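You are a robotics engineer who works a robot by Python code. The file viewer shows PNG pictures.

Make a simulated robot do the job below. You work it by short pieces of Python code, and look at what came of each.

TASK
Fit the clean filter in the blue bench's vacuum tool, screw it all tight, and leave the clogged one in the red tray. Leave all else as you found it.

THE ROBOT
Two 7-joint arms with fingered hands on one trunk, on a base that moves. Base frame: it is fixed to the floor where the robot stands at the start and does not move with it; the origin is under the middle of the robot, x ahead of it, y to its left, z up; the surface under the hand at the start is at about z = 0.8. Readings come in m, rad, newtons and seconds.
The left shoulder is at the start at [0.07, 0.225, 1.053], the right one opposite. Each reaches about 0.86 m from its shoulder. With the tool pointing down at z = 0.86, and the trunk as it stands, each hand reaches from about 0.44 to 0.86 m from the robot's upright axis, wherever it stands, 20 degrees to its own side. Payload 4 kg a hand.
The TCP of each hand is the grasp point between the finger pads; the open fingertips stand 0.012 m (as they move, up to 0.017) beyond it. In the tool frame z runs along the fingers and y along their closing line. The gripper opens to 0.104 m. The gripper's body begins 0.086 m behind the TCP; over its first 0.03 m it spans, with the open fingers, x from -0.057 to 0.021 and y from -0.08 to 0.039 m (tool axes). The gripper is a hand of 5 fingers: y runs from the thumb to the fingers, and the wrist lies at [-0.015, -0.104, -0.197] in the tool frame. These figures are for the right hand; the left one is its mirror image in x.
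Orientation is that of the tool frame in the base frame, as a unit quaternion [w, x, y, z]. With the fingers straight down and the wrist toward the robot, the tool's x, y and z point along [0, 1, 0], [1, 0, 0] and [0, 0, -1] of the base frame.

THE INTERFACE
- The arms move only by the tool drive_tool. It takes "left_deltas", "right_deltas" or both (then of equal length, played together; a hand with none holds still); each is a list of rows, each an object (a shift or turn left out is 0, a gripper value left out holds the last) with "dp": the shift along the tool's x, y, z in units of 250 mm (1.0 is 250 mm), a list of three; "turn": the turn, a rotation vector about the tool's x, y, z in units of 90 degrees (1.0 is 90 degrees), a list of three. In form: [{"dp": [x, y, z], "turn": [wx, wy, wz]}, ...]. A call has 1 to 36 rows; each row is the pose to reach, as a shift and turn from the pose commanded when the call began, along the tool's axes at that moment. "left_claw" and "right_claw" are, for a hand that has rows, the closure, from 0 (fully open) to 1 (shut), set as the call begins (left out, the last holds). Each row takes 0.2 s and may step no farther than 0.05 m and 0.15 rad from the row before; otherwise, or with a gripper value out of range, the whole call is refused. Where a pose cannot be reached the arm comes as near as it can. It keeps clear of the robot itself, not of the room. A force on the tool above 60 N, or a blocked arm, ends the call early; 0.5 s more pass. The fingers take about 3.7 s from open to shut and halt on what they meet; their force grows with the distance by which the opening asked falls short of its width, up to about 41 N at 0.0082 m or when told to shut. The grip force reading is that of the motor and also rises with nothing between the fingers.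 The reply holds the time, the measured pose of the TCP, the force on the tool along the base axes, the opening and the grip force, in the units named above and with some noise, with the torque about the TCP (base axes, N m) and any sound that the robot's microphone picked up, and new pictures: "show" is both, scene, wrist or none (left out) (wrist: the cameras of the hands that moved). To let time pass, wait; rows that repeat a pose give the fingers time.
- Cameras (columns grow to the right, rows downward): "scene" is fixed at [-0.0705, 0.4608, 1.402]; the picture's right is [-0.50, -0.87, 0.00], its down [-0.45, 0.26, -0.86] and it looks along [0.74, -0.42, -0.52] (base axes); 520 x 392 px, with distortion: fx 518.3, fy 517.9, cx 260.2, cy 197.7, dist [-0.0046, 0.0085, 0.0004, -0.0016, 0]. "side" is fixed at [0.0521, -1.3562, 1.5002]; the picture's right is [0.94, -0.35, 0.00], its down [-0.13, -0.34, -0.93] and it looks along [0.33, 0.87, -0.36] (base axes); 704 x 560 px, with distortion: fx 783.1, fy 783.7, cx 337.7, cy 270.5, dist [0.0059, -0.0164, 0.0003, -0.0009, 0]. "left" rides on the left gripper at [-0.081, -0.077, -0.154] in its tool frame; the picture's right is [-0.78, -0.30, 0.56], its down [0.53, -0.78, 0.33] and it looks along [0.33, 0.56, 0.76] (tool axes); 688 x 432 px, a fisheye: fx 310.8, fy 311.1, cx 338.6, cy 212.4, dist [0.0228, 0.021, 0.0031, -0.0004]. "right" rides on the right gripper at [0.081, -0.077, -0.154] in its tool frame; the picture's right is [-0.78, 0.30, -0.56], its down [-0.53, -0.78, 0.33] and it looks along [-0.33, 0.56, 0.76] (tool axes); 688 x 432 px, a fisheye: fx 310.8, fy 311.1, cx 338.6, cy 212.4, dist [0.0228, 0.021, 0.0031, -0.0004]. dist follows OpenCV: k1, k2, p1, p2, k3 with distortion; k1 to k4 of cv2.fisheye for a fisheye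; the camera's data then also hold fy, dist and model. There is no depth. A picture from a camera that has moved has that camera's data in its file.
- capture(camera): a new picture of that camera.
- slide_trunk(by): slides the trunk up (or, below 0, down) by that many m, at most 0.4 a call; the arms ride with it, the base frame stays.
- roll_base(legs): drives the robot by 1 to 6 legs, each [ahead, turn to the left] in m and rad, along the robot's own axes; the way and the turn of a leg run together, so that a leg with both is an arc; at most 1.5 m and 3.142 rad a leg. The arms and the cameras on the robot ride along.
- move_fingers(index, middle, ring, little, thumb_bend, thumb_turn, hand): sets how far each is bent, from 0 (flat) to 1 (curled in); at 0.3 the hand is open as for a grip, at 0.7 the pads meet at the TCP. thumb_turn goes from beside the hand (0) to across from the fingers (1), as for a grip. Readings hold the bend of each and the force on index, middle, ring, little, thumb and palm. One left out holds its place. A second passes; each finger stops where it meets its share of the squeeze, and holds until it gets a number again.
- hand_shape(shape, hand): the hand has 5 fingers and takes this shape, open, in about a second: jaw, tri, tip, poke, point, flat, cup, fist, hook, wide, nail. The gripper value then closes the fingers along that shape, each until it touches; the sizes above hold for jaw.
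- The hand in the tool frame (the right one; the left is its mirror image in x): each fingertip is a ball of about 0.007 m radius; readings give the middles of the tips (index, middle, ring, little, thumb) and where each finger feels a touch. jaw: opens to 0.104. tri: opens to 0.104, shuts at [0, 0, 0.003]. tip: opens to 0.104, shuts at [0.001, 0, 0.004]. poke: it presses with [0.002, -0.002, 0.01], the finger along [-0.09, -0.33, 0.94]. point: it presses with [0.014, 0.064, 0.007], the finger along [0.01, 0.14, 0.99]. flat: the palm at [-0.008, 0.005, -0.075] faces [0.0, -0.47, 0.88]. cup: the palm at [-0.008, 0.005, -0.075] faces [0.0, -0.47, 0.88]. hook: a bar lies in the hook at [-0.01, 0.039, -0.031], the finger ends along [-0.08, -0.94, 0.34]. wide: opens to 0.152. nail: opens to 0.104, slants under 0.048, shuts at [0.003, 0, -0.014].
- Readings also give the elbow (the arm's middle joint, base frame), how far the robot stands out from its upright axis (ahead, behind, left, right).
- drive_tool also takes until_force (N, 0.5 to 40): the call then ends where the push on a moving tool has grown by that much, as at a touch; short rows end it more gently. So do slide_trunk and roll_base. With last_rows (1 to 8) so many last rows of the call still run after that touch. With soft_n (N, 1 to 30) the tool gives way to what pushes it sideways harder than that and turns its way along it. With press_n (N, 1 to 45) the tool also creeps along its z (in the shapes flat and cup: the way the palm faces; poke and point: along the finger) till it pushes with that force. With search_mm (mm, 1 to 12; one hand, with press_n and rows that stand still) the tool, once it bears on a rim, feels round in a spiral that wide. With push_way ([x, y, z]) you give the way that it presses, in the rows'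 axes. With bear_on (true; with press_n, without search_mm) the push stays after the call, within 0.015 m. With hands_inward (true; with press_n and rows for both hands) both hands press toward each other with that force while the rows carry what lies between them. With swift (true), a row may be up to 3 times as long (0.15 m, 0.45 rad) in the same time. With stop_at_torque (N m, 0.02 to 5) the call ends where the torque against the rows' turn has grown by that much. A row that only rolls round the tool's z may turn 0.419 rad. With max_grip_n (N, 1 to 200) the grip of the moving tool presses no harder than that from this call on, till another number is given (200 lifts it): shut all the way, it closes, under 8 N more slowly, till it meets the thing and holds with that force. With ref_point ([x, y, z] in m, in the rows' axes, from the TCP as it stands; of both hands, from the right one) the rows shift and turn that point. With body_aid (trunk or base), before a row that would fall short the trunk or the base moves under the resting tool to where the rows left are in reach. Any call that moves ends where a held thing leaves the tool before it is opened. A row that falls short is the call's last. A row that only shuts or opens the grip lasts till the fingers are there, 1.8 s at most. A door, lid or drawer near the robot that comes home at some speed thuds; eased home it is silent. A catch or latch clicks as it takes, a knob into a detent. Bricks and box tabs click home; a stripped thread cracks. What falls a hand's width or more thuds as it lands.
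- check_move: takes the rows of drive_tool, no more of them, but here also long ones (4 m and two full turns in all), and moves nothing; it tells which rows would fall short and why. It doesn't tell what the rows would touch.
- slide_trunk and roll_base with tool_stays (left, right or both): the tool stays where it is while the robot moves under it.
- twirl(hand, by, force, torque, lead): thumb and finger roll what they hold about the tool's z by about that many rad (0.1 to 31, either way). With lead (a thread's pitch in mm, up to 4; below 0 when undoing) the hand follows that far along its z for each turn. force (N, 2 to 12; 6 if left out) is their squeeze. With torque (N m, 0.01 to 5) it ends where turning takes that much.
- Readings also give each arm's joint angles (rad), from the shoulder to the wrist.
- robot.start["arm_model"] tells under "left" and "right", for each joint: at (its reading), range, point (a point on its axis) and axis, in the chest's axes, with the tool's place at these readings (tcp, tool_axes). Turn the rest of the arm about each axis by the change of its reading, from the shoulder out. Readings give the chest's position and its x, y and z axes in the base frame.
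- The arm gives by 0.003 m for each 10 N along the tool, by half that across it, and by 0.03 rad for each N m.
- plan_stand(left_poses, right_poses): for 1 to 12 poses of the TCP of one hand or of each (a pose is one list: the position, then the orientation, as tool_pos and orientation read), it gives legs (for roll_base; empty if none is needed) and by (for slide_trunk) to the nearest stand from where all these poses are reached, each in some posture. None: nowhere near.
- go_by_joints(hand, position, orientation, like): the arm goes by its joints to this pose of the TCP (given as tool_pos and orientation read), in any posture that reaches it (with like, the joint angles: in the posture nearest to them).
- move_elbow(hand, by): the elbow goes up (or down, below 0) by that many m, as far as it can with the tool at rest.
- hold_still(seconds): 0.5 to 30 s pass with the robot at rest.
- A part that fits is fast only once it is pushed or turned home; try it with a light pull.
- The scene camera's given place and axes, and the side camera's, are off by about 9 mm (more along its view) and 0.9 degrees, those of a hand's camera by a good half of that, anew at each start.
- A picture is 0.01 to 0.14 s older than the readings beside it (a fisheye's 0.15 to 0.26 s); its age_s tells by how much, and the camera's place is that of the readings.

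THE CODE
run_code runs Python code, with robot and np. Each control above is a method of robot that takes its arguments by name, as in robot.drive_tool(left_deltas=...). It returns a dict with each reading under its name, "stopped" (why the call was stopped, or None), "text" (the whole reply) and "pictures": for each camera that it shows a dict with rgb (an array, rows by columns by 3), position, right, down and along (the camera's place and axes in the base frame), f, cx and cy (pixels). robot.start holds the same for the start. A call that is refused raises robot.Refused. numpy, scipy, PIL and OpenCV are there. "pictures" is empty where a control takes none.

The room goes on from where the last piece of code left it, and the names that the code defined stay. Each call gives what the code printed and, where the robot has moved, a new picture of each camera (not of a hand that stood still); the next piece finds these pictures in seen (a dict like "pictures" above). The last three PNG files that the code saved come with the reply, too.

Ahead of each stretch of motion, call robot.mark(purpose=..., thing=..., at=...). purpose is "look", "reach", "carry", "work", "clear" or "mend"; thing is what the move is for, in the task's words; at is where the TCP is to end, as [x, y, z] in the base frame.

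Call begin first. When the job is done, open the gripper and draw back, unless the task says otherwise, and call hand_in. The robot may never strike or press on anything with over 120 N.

Request:
begin()

```text
The code runs in /workdir/runs/start0.
time: 0.0
left_tool_pos: [0.4271, 0.438, 1.0147]
left_orientation: [-0.001, 0.707, 0.707, -0.001]
left_force: [-0.6, 0.2, 0.5]
left_torque: [0.04, 0.0, -0.01]
left_finger_gap: 0.1035
left_grasp_force: 0.0
left_shape: jaw
left_bend: [0.3, 0.3, 0.3, 0.3, 0.3, 0.97]
left_finger forces: [0.1, 0.1, 0.0, 0.0, 0.0, 0.1]
left_fingertips: [[-0.0062, 0.0583, 0.0034], [0.0117, 0.0593, 0.0039], [0.028, 0.0601, 0.0], [0.0434, 0.057, -0.0196], [-0.0006, -0.0593, 0.0025]]
left_joint angles: [0.291, 1.424, 0.37, 2.023, 1.452, -1.642, 0.394]
left_elbow: [0.0976, 0.5545, 1.0186]
right_tool_pos: [0.6105, 0.01, 1.0207]
right_orientation: [-0.001, 0.707, 0.707, -0.001]
right_force: [0.5, 0.8, 0.7]
right_torque: [0.0, 0.01, 0.0]
right_finger_gap: 0.1038
right_grasp_force: 0.0
right_shape: jaw
right_bend: [0.3, 0.3, 0.3, 0.3, 0.3, 0.97]
right_finger forces: [0.1, 0.0, 0.0, 0.1, 0.0, 0.0]
right_fingertips: [[0.0056, 0.058, 0.0029], [-0.0106, 0.0599, 0.0044], [-0.0283, 0.0587, -0.0002], [-0.0429, 0.0572, -0.0183], [-0.0001, -0.059, 0.0015]]
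right_joint angles: [1.82, 0.225, -1.403, 1.398, -1.963, 1.574, -2.0]
right_elbow: [0.3865, -0.2761, 1.1346]
trunk travel left (down, up): [-0.548, 0.392]
robot x, y, heading: [0.0019, -0.0025, 0.003]
stands out: [0.687, 0.27, 0.621, 0.348]
chest position: [-0.0005, -0.0003, 1.0527]
chest axes: [[1.0, 0.0, -0.0002], [0.0, 1.0, -0.0002], [0.0002, 0.0002, 1.0]]
at 0 s; pictures: scene, right, left, side
```

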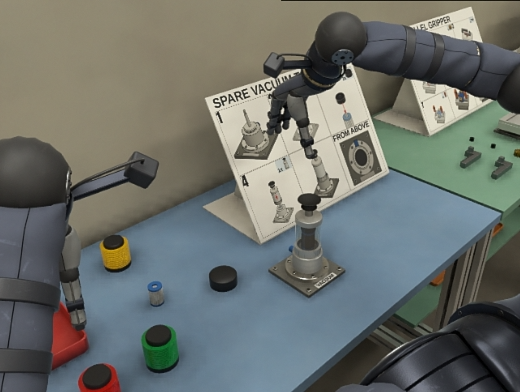

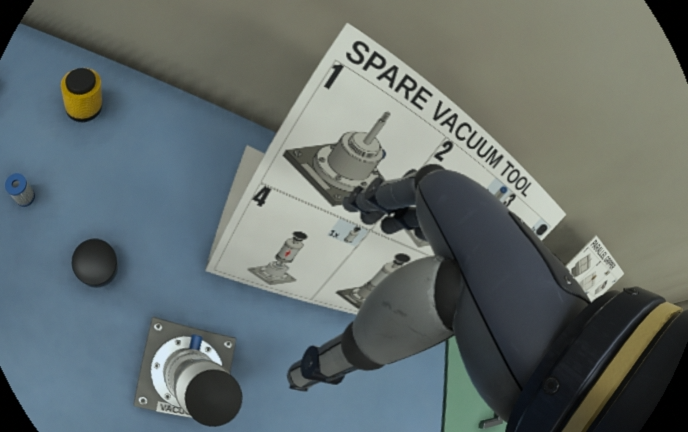

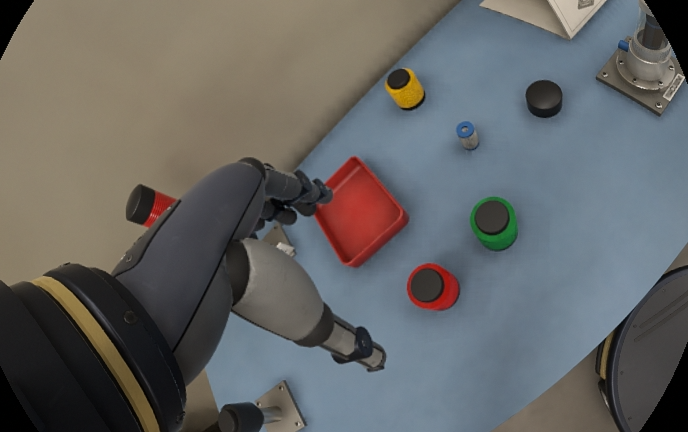

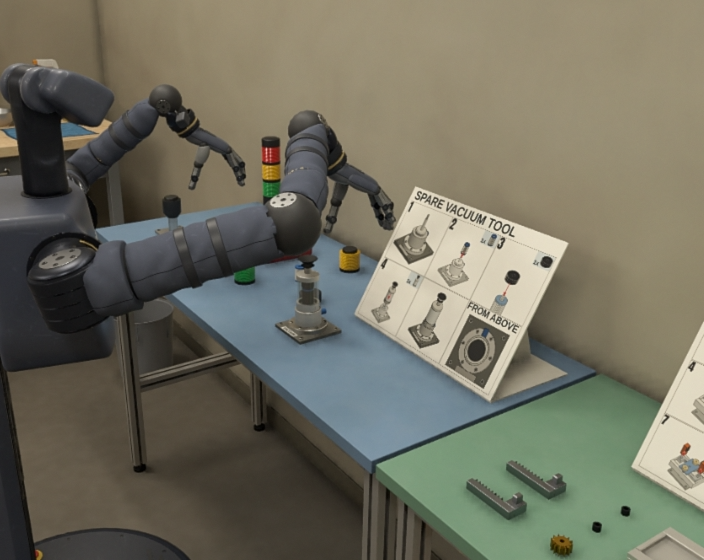

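```python
from PIL import Image
import cv2, os
print(robot.start.keys())
P=robot.start['pictures']
for k,v in P.items():
    print(k,{a:(b if a!='rgb' else b.shape) for a,b in v.items()})
def crop(img,box,s,name):
    x0,y0,x1,y1=box
    im=Image.fromarray(img[y0:y1,x0:x1]).resize(((x1-x0)*s,(y1-y0)*s),Image.BICUBIC); im.save(name)
crop(P['side']['rgb'],(340,170,590,410),5,'a.png')
crop(P['scene']['rgb'],(190,50,400,310),5,'b.png')
crop(P['right']['rgb'],(190,10,580,330),3,'c.png')
print(robot.start['arm_model'])
```

```text
dict_keys(['stopped', 'text', 'time', 'left_tool_pos', 'left_orientation', 'left_force', 'left_torque', 'left_finger_gap', 'left_grasp_force', 'left_shape', 'left_bend', 'left_finger forces', 'left_fingertips', 'left_joint angles', 'left_elbow', 'right_tool_pos', 'right_orientation', 'right_force', 'right_torque', 'right_finger_gap', 'right_grasp_force', 'right_shape', 'right_bend', 'right_finger forces', 'right_fingertips', 'right_joint angles', 'right_elbow', 'trunk travel left (down, up)', 'robot x, y, heading', 'stands out', 'chest position', 'chest axes', 'pictures', 'arm_model'])
scene {'position': array([-0.0705,  0.4608,  1.402 ]), 'right': array([-0.4953, -0.8687,  0.    ]), 'down': array([-0.4503,  0.2567, -0.8552]), 'along': array([ 0.7429, -0.4236, -0.5183]), 'f': 518.3, 'cx': 260.2, 'cy': 197.7, 'fy': 517.9, 'dist': array([-0.0046,  0.0085,  0.0004, -0.0016,  0.    ]), 'model': 'radial', 'age_s': 0.09, 'rgb': (392, 520, 3)}
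right {'position': array([0.5329, 0.0915, 1.176 ]), 'right': array([ 0.2951, -0.7765,  0.5568]), 'down': array([-0.7777, -0.5337, -0.3321]), 'along': array([ 0.555 , -0.3351, -0.7614]), 'f': 310.8, 'cx': 338.6, 'cy': 212.4, 'fy': 311.1, 'dist': array([ 0.0228,  0.021 ,  0.0031, -0.0004]), 'model': 'fisheye', 'age_s': 0.213, 'rgb': (432, 688, 3)}
left {'position': array([0.3492, 0.3556, 1.1684]), 'right': array([-0.2959, -0.7766, -0.5562]), 'down': array([-0.7768,  0.5345, -0.3332]), 'along': array([ 0.5559,  0.3335, -0.7614]), 'f': 310.8, 'cx': 338.6, 'cy': 212.4, 'fy': 311.1, 'dist': array([ 0.0228,  0.021 ,  0.0031, -0.0004]), 'model': 'fisheye', 'age_s': 0.243, 'rgb': (432, 688, 3)}
side {'position': array([ 0.0521, -1.3562,  1.5002]), 'right': array([ 0.9361, -0.3517,  0.    ]), 'down': array([-0.1281, -0.341 , -0.9313]), 'along': array([ 0.3275,  0.8718, -0.3643]), 'f': 783.1, 'cx': 337.7, 'cy': 270.5, 'fy': 783.7, 'dist': array([ 0.0059, -0.0164,  0.0003, -0.0009,  0.    ]), 'model': 'radial', 'age_s': 0.066, 'rgb': (560, 704, 3)}
{'left': {'at': [0.29217, 1.42349, 0.36931, 2.02214, 1.45124, -1.64166, 0.39479], 'range': [[-1.15192, 2.96706], [-0.40143, 2.56563], [-2.56563, 2.56563], [0.03491, 2.51327], [-2.86234, 2.86234], [-2.00713, 2.00713], [-3.00197, 3.00197]], 'point': [[0.0698, 0.1548, 0.0001], [0.0698, 0.2248, 0.0001], [0.074, 0.3227, -0.0138], [0.0996, 0.5523, -0.034], [0.1759, 0.5325, 0.0294], [0.3219, 0.4515, 0.1582], [0.355, 0.4516, 0.1142]], 'axis': [[0.0, -1.0, -0.0002], [0.9576, -0.0001, 0.2882], [-0.0423, -0.9892, 0.1404], [0.6116, -0.1368, -0.7793], [-0.6925, 0.3839, -0.6108], [-0.3071, -0.923, -0.232], [-0.6021, -0.0003, 0.7984]], 'slides': [False, False, False, False, False, False, False], 'tcp': [0.4264, 0.4366, -0.0391], 'tool_axes': [[0.0001, 1.0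, 0.0004], [1.0, -0.0001, 0.0004], [0.0004, 0.0004, -1.0]]}, 'right': {'at': [1.81985, 0.22462, -1.40412, 1.39801, -1.96297, 1.57359, -2.00067], 'range': [[-1.15192, 2.96706], [-0.40143, 2.56563], [-2.56563, 2.56563], [0.03491, 2.51327], [-2.86234, 2.86234], [-2.00713, 2.00713], [-3.00197, 3.00197]], 'point': [[0.0698, -0.1552, 0.0], [0.0698, -0.2252, 0.0], [0.1634, -0.2473, 0.0238], [0.385, -0.2795, 0.0837], [0.436, -0.197, 0.1128], [0.5059, -0.0055, 0.1662], [0.539, -0.0055, 0.1223]], 'axis': [[0.0, -1.0, -0.0002], [0.2467, 0.0002, -0.9691], [0.9448, -0.2227, 0.2405], [-0.2791, -0.1619, 0.9465], [0.3317, 0.9087, 0.2533], [-0.7261, 0.4174, -0.5464], [0.6014, 0.0001, -0.799]], 'slides': [False, False, False, False, False, False, False], 'tcp': [0.6102, 0.0096, -0.0311], 'tool_axes': [[0.0004, 1.0, 0.0004], [1.0, -0.0004, -0.0006], [-0.0006, 0.0004, -1.0]]}}
at 0 s; pictures: a.png, b.png, c.png
```

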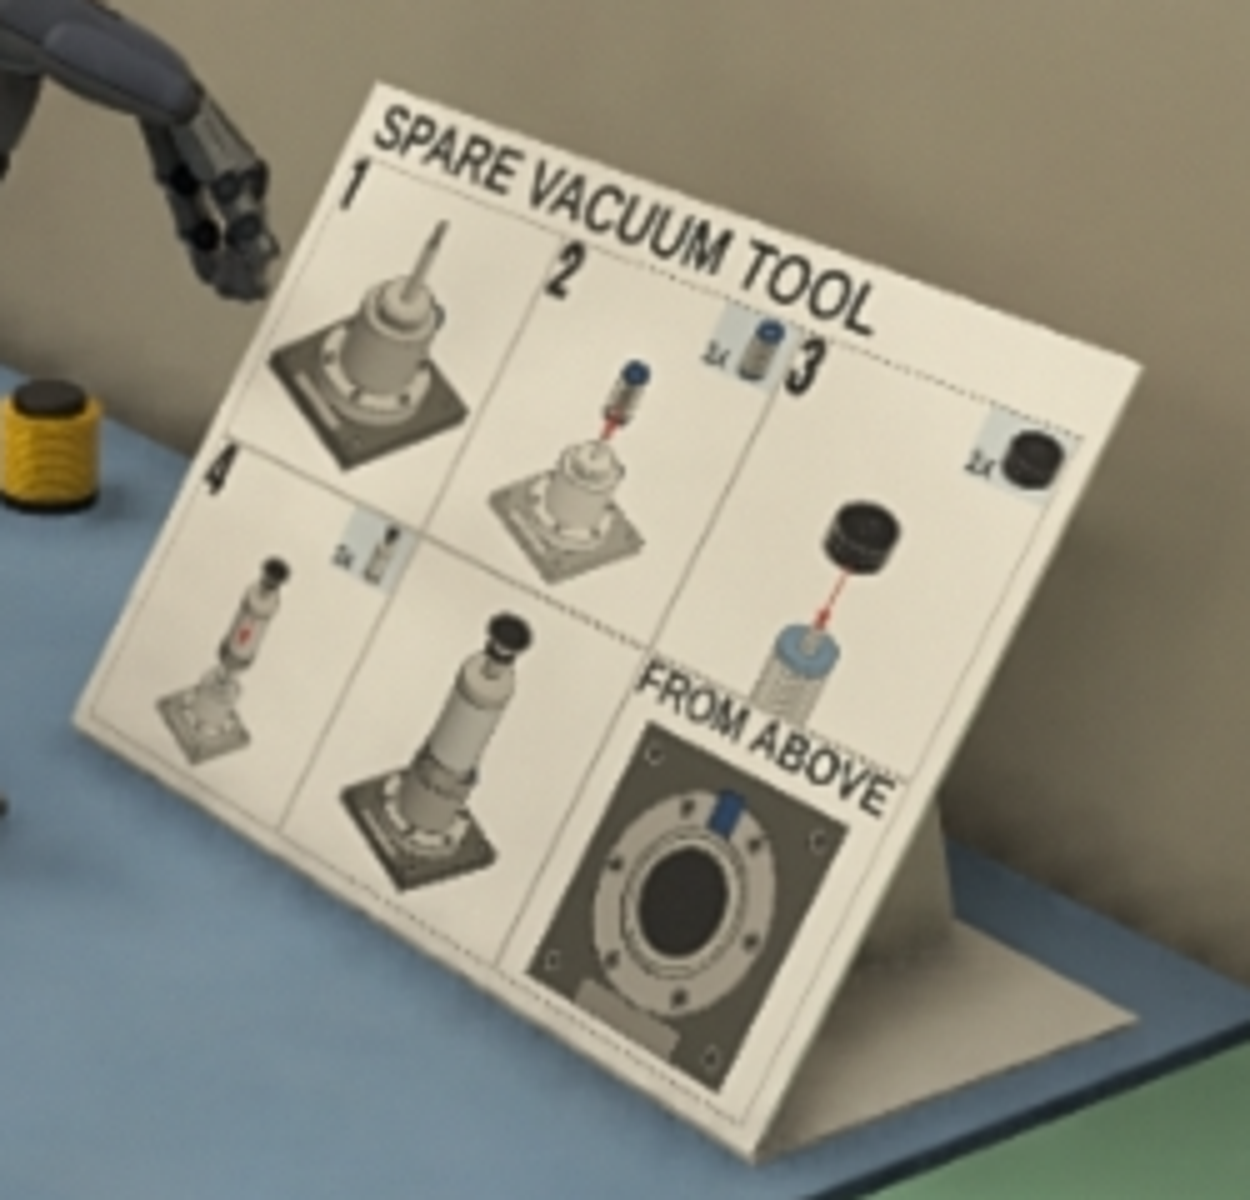

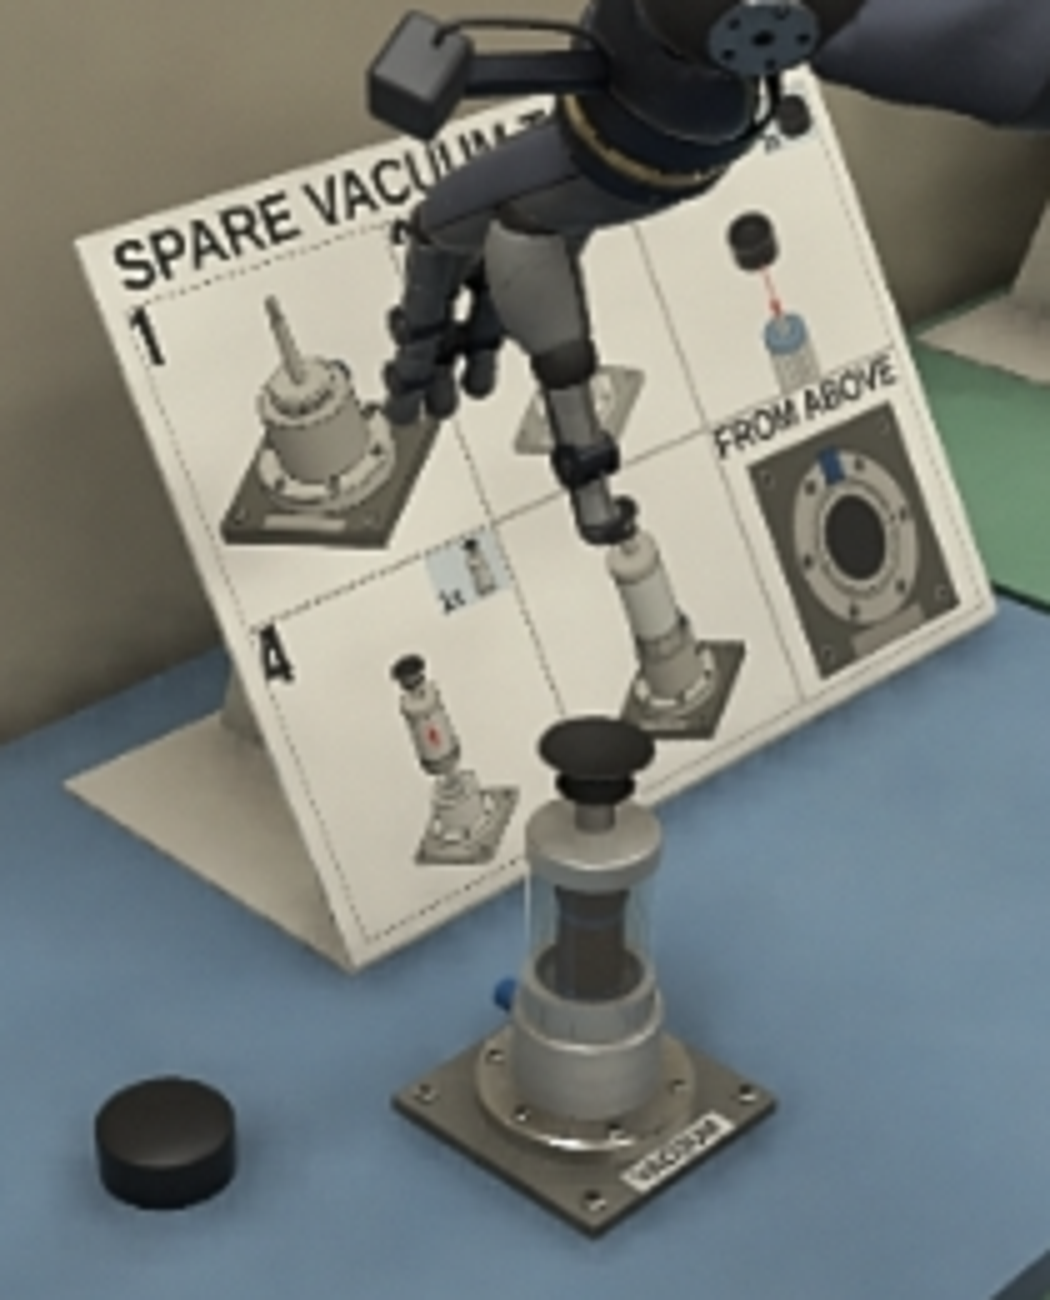

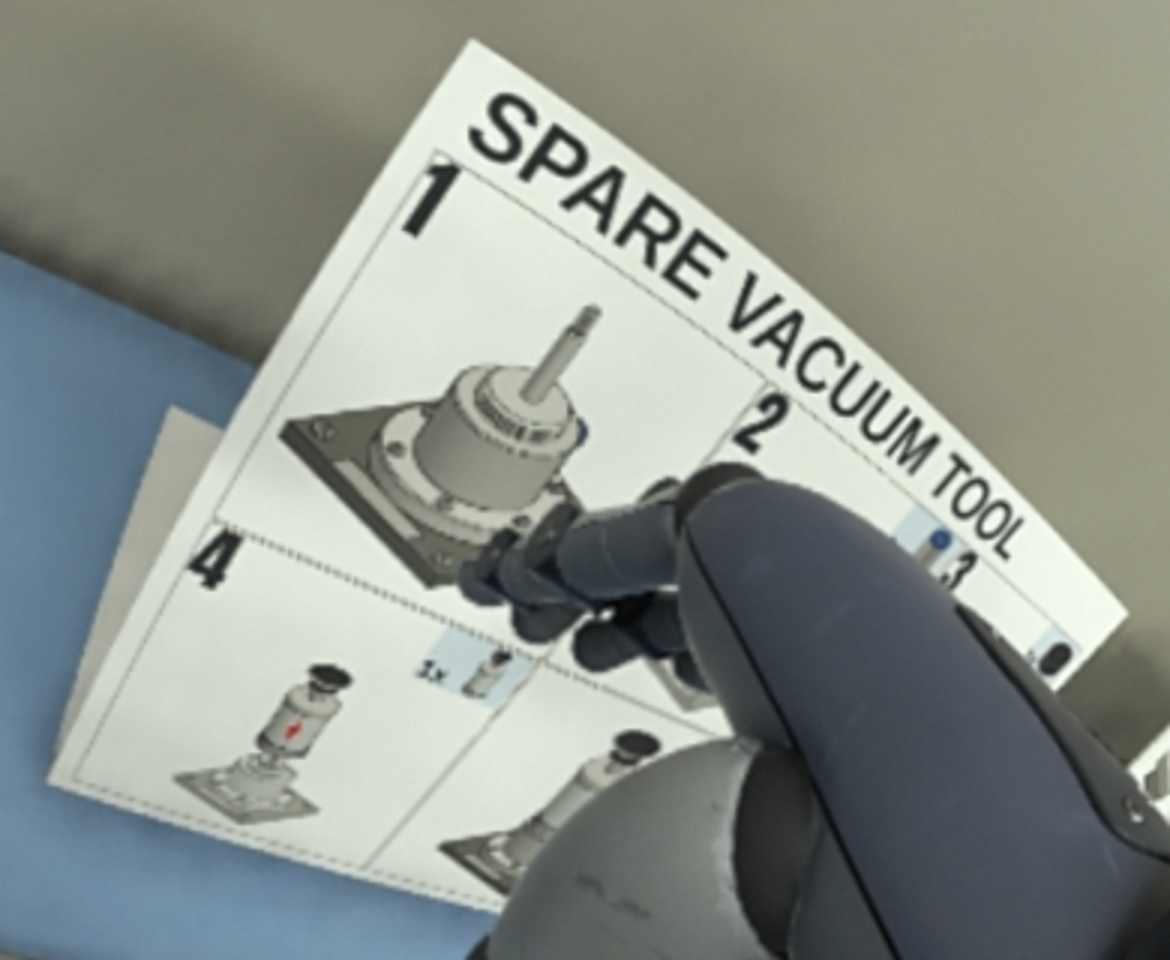

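```python
from scipy.spatial.transform import Rotation as Rot
from PIL import ImageDraw
def cap(cam,n=6):
    L=[robot.capture(camera=cam)['pictures'][cam] for i in range(n)]
    p=dict(L[-1]); p['rgb']=np.mean([l['rgb'].astype(float) for l in L],0).round().astype(np.uint8)
    for k in ['position','right','down','along']:
        p[k]=np.mean([l[k] for l in L],0)
    return p
def KD(p): return np.array([[p['f'],0,p['cx']],[0,p['fy'],p['cy']],[0,0,1.]]),np.array(p['dist'],float)
def Rc(p): return np.array([p['right'],p['down'],p['along']],float)
def ray(p,uv):
    K,D=KD(p); a=np.array(uv,float).reshape(1,1,2)
    n=(cv2.fisheye.undistortPoints(a,K,D) if p['model']=='fisheye' else cv2.undistortPoints(a,K,D)).ravel()
    d=Rc(p).T@np.array([n[0],n[1],1]); return np.array(p['position'],float),d/np.linalg.norm(d)
def proj(p,X):
    X=np.atleast_2d(np.array(X,float)); Y=(X-p['position'])@Rc(p).T; K,D=KD(p)
    if p['model']=='fisheye':
        r=np.hypot(Y[:,0],Y[:,1]); th=np.arctan2(r,Y[:,2]); td=th*(1+D[0]*th**2+D[1]*th**4+D[2]*th**6+D[3]*th**8)
        return np.c_[p['f']*td*Y[:,0]/r+p['cx'],p['fy']*td*Y[:,1]/r+p['cy']]
    return cv2.projectPoints(Y.reshape(-1,1,3),np.zeros(3),np.zeros(3),K,D)[0].reshape(-1,2)
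def onz(p,uv,z):
    o,d=ray(p,uv); return o+d*(z-o[2])/d[2]
def tri(obs):
    A=np.zeros((3,3));b=np.zeros(3);R=[]
    for p,uv in obs:
        o,d=ray(p,uv);M=np.eye(3)-np.outer(d,d);A+=M;b+=M@o;R.append((o,M))
    X=np.linalg.solve(A,b); return X.round(4),[round(float(np.linalg.norm(M@(X-o))),4) for o,M in R]
def zoom(p,box,s,name=None,pts=None,gamma=1.0,grid=10):
    img=p['rgb'] if isinstance(p,dict) else p
    x0,y0,x1,y1=box
    x0=max(0,x0);y0=max(0,y0);x1=min(x1,img.shape[1]);y1=min(y1,img.shape[0])
    a=img[y0:y1,x0:x1]
    if gamma!=1: a=(255*(a/255.)**gamma).astype(np.uint8)
    im=Image.fromarray(a).resize(((x1-x0)*s,(y1-y0)*s),Image.BICUBIC); d=ImageDraw.Draw(im)
    for x in range(-(-x0//grid)*grid,x1,grid):
        X=(x-x0+.5)*s; d.line([X,0,X,8],fill=(255,255,0)); d.text((X+2,8),str(x),fill=(255,255,0))
    for y in range(-(-y0//grid)*grid,y1,grid):
        Y=(y-y0+.5)*s; d.line([0,Y,8,Y],fill=(255,255,0)); d.text((10,Y-5),str(y),fill=(255,255,0))
    if pts is not None:
        for u,v in pts:
            X=(u-x0+.5)*s;Y=(v-y0+.5)*s; d.ellipse([X-1,Y-1,X+1,Y+1],fill=(255,0,0))
    if name: im.save(name)
    return im
def hcat(ims,name):
    W=sum(i.width for i in ims);H=max(i.height for i in ims);o=Image.new('RGB',(W,H));x=0
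    for i in ims:o.paste(i,(x,0));x+=i.width
    o.save(name)
S0={c:cap(c,8) for c in ['scene','side','left','right']}
hcat([zoom(S0['scene'],(260,185,355,305),8),zoom(S0['side'],(270,245,350,350),9)],'a.png')
hcat([zoom(S0['right'],(125,305,255,432),7),zoom(S0['left'],(590,0,688,125),7)],'b.png')
hcat([zoom(S0['scene'],(138,272,174,314),12),zoom(S0['left'],(448,113,488,158),12),zoom(S0['right'],(0,166,44,213),12)],'c.png')
```

```text
at 0 s; pictures: a.png, b.png, c.png
```

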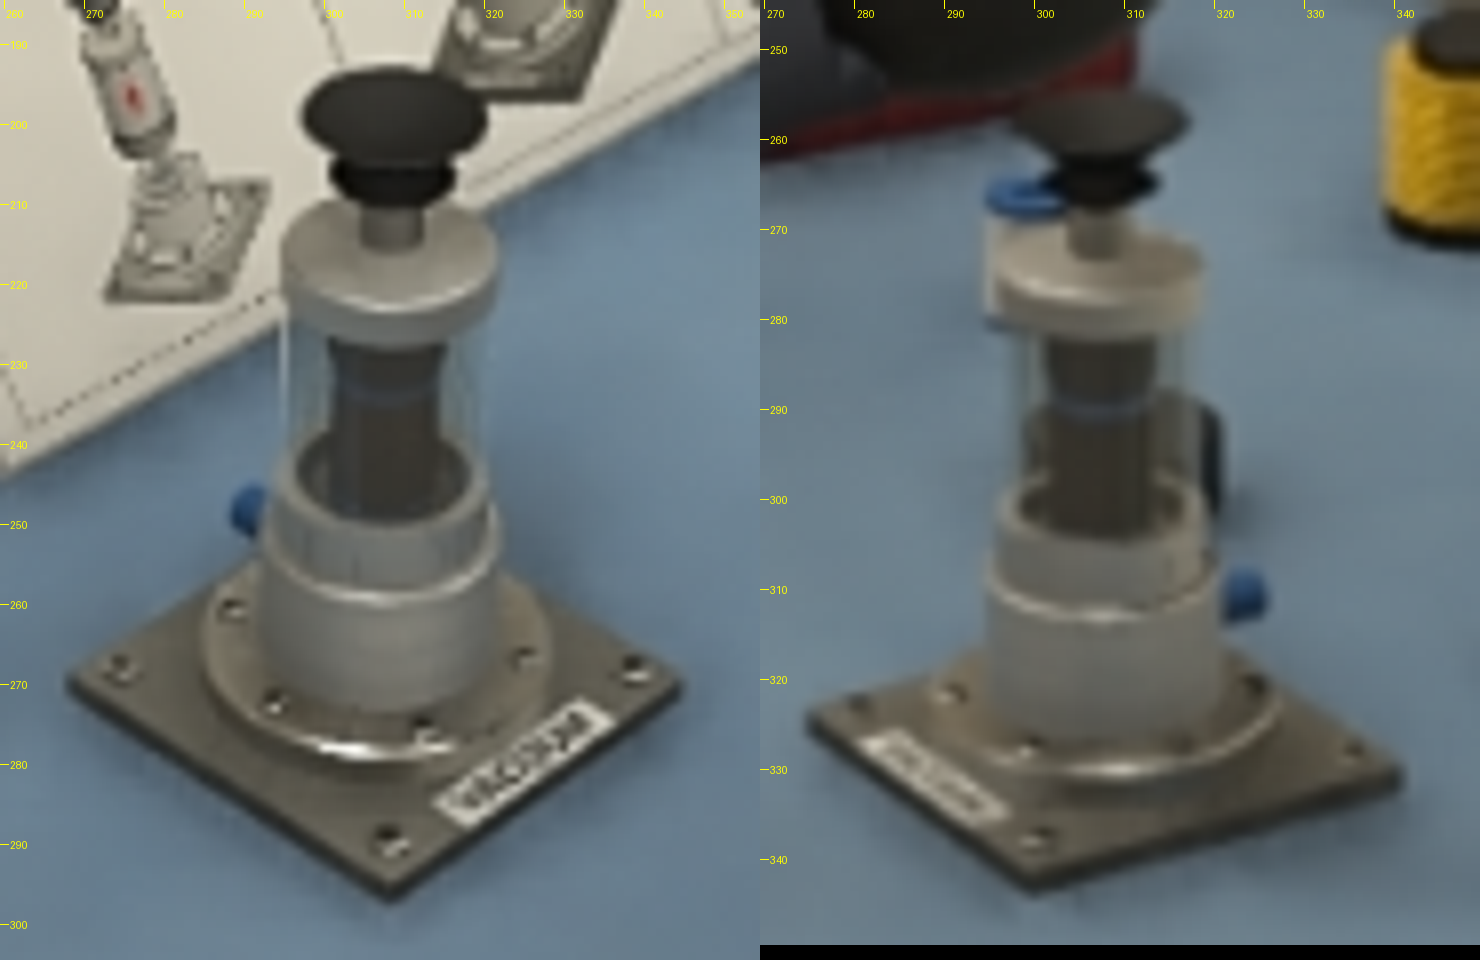

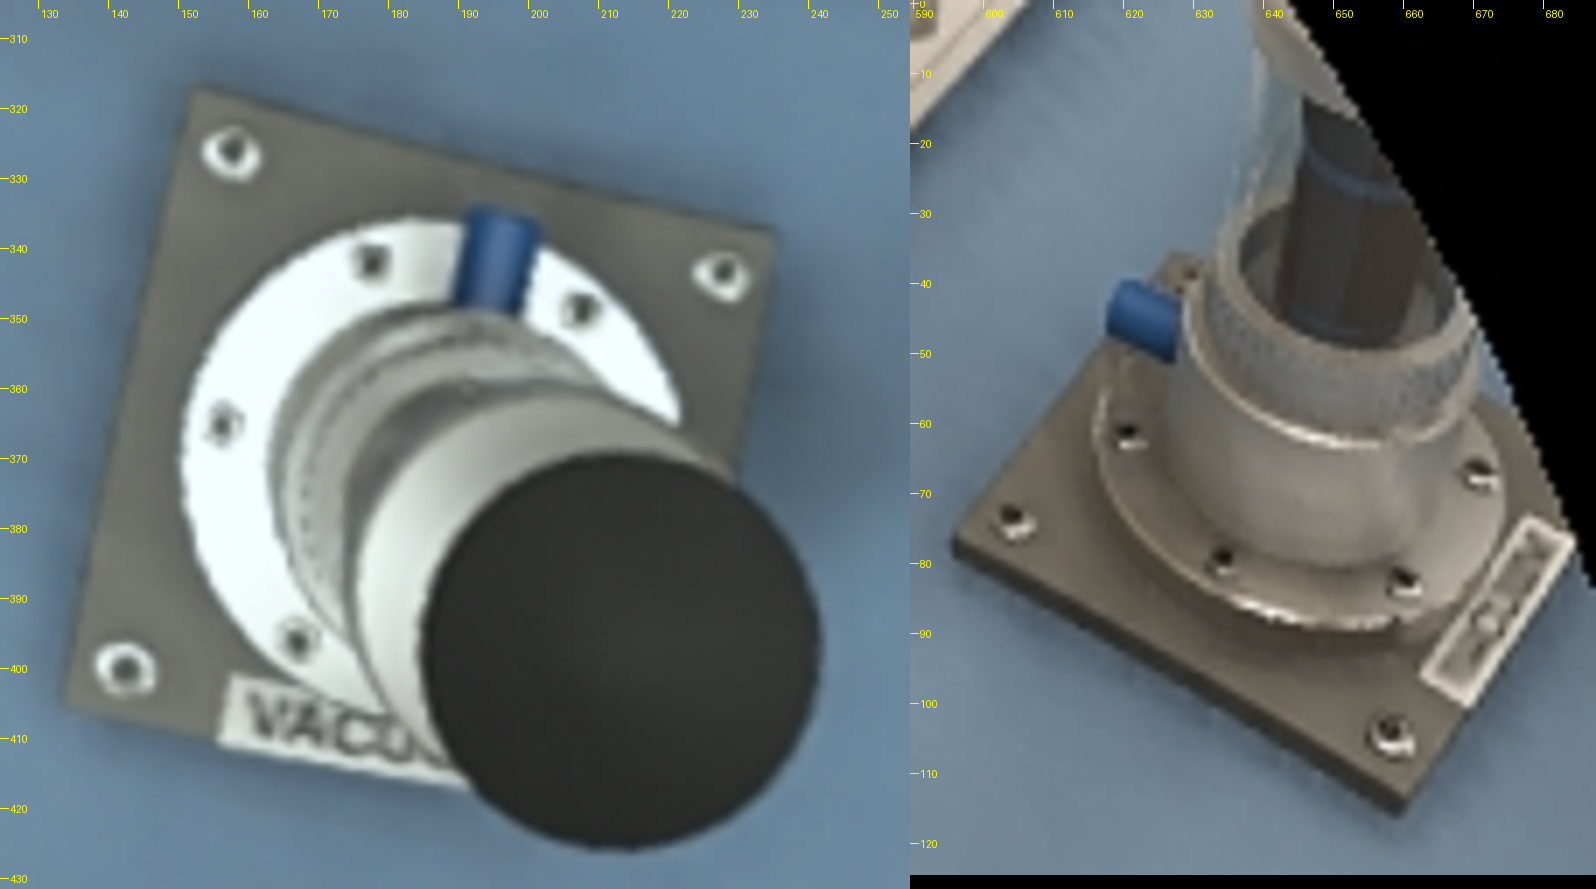

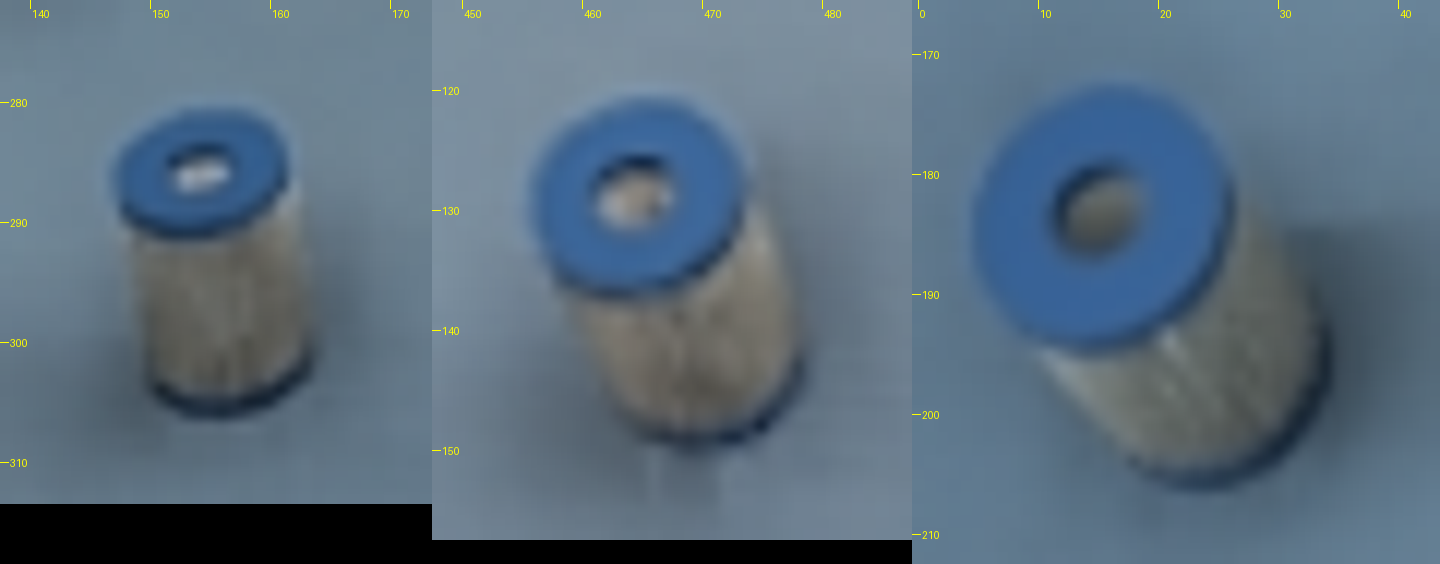

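```python
hcat([zoom(S0['scene'],(40,220,280,392),6,grid=20)],'a.png')
hcat([zoom(S0['left'],(300,0,620,320),4,grid=20)],'b.png')
hcat([zoom(S0['right'],(0,10,380,300),4,grid=20)],'c.png')
```

```text
at 0 s; pictures: a.png, b.png, c.png
```

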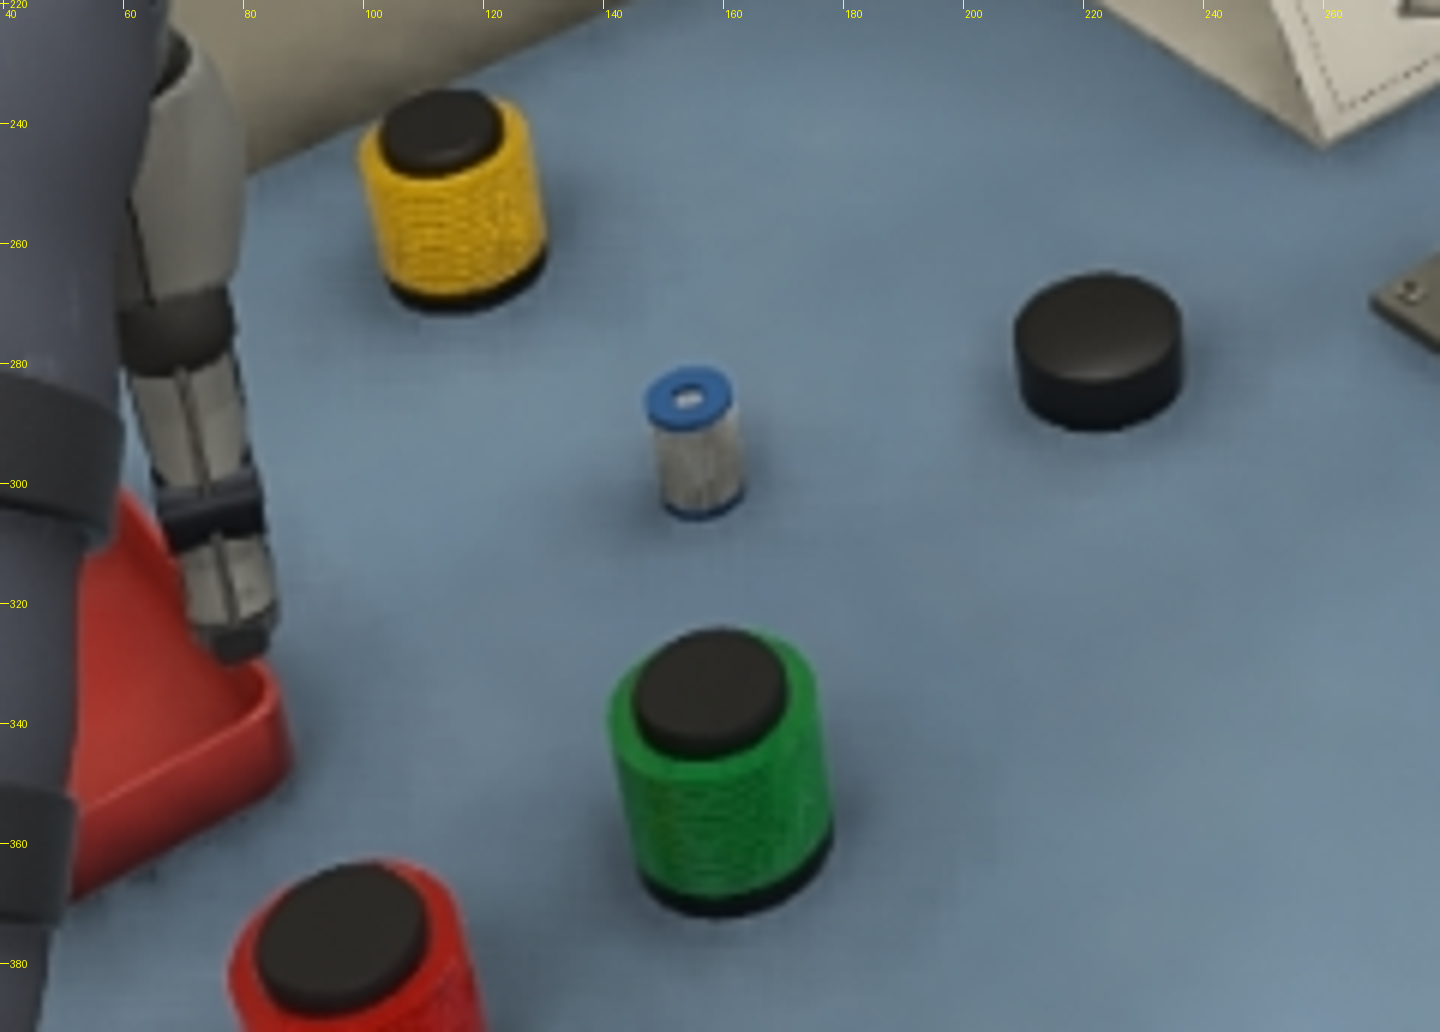

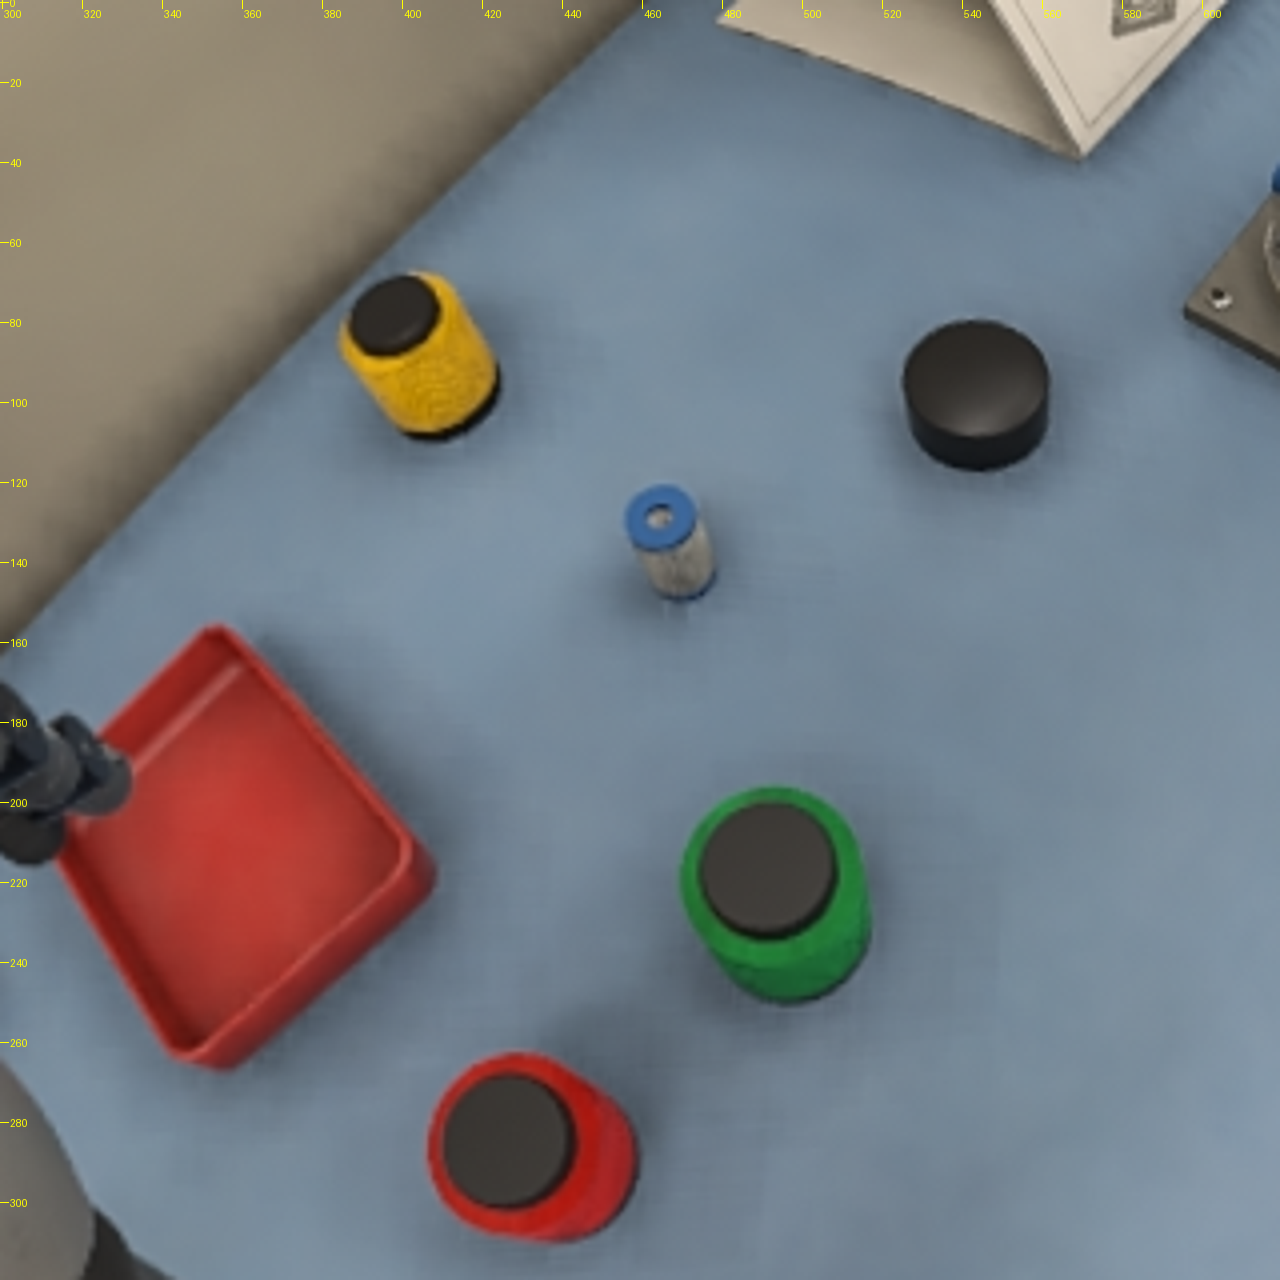

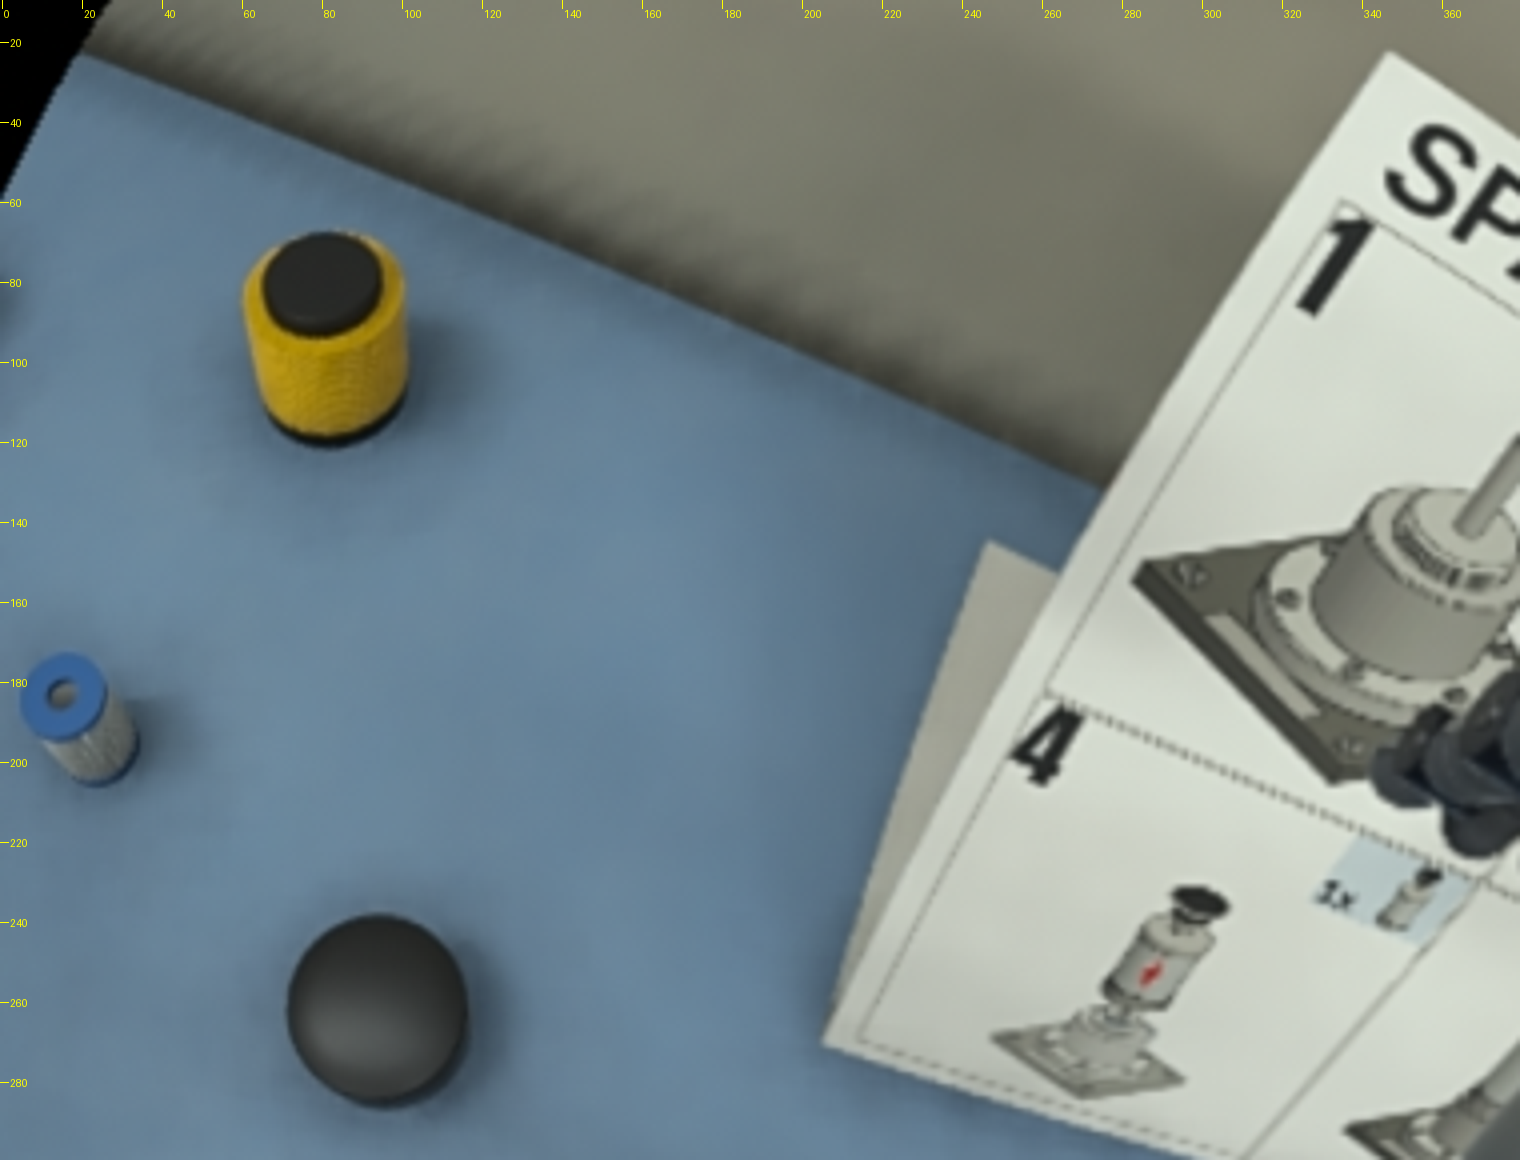

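```python
from scipy.optimize import least_squares
def Z(x,y,s,x0,y0): return (x/s+x0-.5,y/s+y0-.5)
# observations: (camera name, picture, landmark, uv, sigma)
OBS=[]
def add(cam,p,d,sig=0.5):
    for k,uv in d.items(): OBS.append((cam,p,k,np.array(uv,float),sig))
add('scene',S0['scene'],dict(FL=(274.3,267.5),NL=(308.0,289.0),NR=(338.75,267.5),cup=(308.9,198.6),filt=(154.25,285.5),
  yel=Z(442,128,6,40,220),grn=Z(710,688,6,40,220),red=Z(342,933,6,40,220),bBL=Z(1326,146,6,40,220),bTL=Z(76,241,5,190,50),bBack=Z(63,785,5,190,50),bBR=Z(998,612,5,190,50)))
add('side',S0['side'],dict(NL=(280.4,322.5),NR=(300.6,337.4),FR=(335.5,327.7),cup=(307.4,257.9),filt=(299.7,266.5),yel=Z(50,395,5,340,170),bBL=Z(74,720,5,340,170),bTL=Z(377,82,5,340,170),bTR=Z(1141,366,5,340,170),bBR=Z(753,1160,5,340,170)))
add('right',S0['right'],dict(FL=(157.6,325.9),FR=(227.9,343.4),NL=(142.5,400.2),cup=(213.4,397.6),filt=(14.9,183.1),yel=Z(323,281,4,0,10),bBL=Z(822,1044,4,0,10),bTL=Z(1389,51,4,0,10),bBack=Z(987,540,4,0,10),bTR=Z(1129,612,3,190,10)))
add('left',S0['left'],dict(FL=(604.1,73.2),NL=(658.2,103.9),FR=(629.5,38.5),filt=(464.3,128.6),yel=Z(394,313,4,300,0),grn=Z(768,866,4,300,0),red=Z(507,1140,4,300,0),bBL=Z(1084,157,4,300,0),bBack=Z(716,21,4,300,0)))
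def corr(p,c):
    # c: 3 shift in cam axes, 3 rotvec in cam axes
    q=dict(p);R=Rc(p); q['position']=np.array(p['position'])+R.T@c[:3]
    R2=Rot.from_rotvec(c[3:]).as_matrix().T@R
    q['right'],q['down'],q['along']=R2; return q
CAMS=['scene','side','left','right']
FIX=[] # (cam,p,X,uv,sig)
def bundle(verbose=True):
    global C,LM
    names=sorted({o[2] for o in OBS})
    X0=[tri([(o[1],o[3]) for o in OBS if o[2]==n])[0] for n in names]
    def res(v):
        c={k:v[6*i:6*i+6] for i,k in enumerate(CAMS)};X=dict(zip(names,v[24:].reshape(-1,3)));r=[]
        for cam,p,k,uv,s in OBS: r+=list((proj(corr(p,c[cam]),X[k])[0]-uv)/s)
        for cam,p,Xf,uv,s in FIX: r+=list((proj(corr(p,c[cam]),Xf)[0]-uv)/s)
        for k in CAMS:
            f=1 if k in('scene','side') else .55
            r+=list(c[k][:3]/(np.array([.005,.005,.008])*f))+list(c[k][3:]/(.009*f))
        zs=[X[k][2] for k in['FL','FR','NL','NR']]; r+=list((np.array(zs)-np.mean(zs))/.0002)
        m=np.mean([X[k] for k in['FL','FR','NL','NR']],0); r+=list((m-X['cup'])[:2]/.0004)
        return np.array(r)
    s=least_squares(res,np.r_[np.zeros(24),np.ravel(X0)],x_scale=.01,loss='soft_l1',f_scale=2)
    C={k:s.x[6*i:6*i+6] for i,k in enumerate(CAMS)};LM=dict(zip(names,s.x[24:].reshape(-1,3)))
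    if verbose:
        for k in C: print(k,C[k].round(4))
        for k in LM: print(k,LM[k].round(4))
        r=s.fun[:2*len(OBS)+2*len(FIX)].reshape(-1,2); print('rms',np.sqrt((r**2).mean()),[(o[0],o[2],x.round(1)) for o,x in zip(OBS+FIX,r) if abs(x).max()>2])
bundle()
def RM(q): return Rot.from_quat([q[1],q[2],q[3],q[0]]).as_matrix()
def tips(r,h): return np.array(r[h+'_tool_pos'])+np.array(r[h+'_fingertips'])@RM(r[h+'_orientation']).T
def ball(p,X,rad=.007):
    d=X-p['position'];d/=np.linalg.norm(d);a=np.cross(d,[0,.3,1]);a/=np.linalg.norm(a);b=np.cross(d,a)
    t=np.linspace(0,6.28,24); return proj(p,np.r_[[X],X+rad*(np.outer(np.cos(t),a)+np.outer(np.sin(t),b))])
r0=robot.start
def tp(cam,hs): 
    p=corr(S0[cam],C[cam]); return np.vstack([ball(p,X) for h in hs for X in tips(r0,h)])
hcat([zoom(S0['right'],(270,170,420,410),5,pts=tp('right',['right'])),zoom(S0['left'],(250,160,400,400),5,pts=tp('left',['left']))],'a.png')
hcat([zoom(S0['scene'],(250,90,330,170),7,pts=tp('scene',['right'])),zoom(S0['side'],(180,150,410,250),5,pts=tp('side',['right','left']))],'b.png')
```

```text
scene [ 0.0015  0.0028 -0.0162 -0.0022 -0.0008  0.0201]
side [ 0.0014 -0.0033  0.0065 -0.0018  0.0034 -0.0062]
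left [ 0.0021  0.0015 -0.0039 -0.0016  0.0009  0.0069]
right [ 0.0009 -0.0029  0.006   0.003   0.0009  0.0021]
FL [0.5463 0.0812 0.8083]
FR [0.5655 0.0015 0.8083]
NL [0.4666 0.0623 0.8083]
NR [ 0.4848 -0.0178  0.8083]
bBL [0.63   0.0621 0.8026]
bBR [ 0.7173 -0.3506  0.8024]
bBack [0.8171 0.1023 0.8021]
bTL [0.7768 0.0928 1.0626]
bTR [ 0.8643 -0.3178  1.0625]
cup [0.516  0.0319 0.9551]
filt [0.5847 0.294  0.8331]
grn [0.4606 0.3322 0.8506]
red [0.4335 0.4284 0.8508]
yel [0.7209 0.3201 0.8513]
rms 0.3582980944061984 []
at 0 s; pictures: a.png, b.png
```

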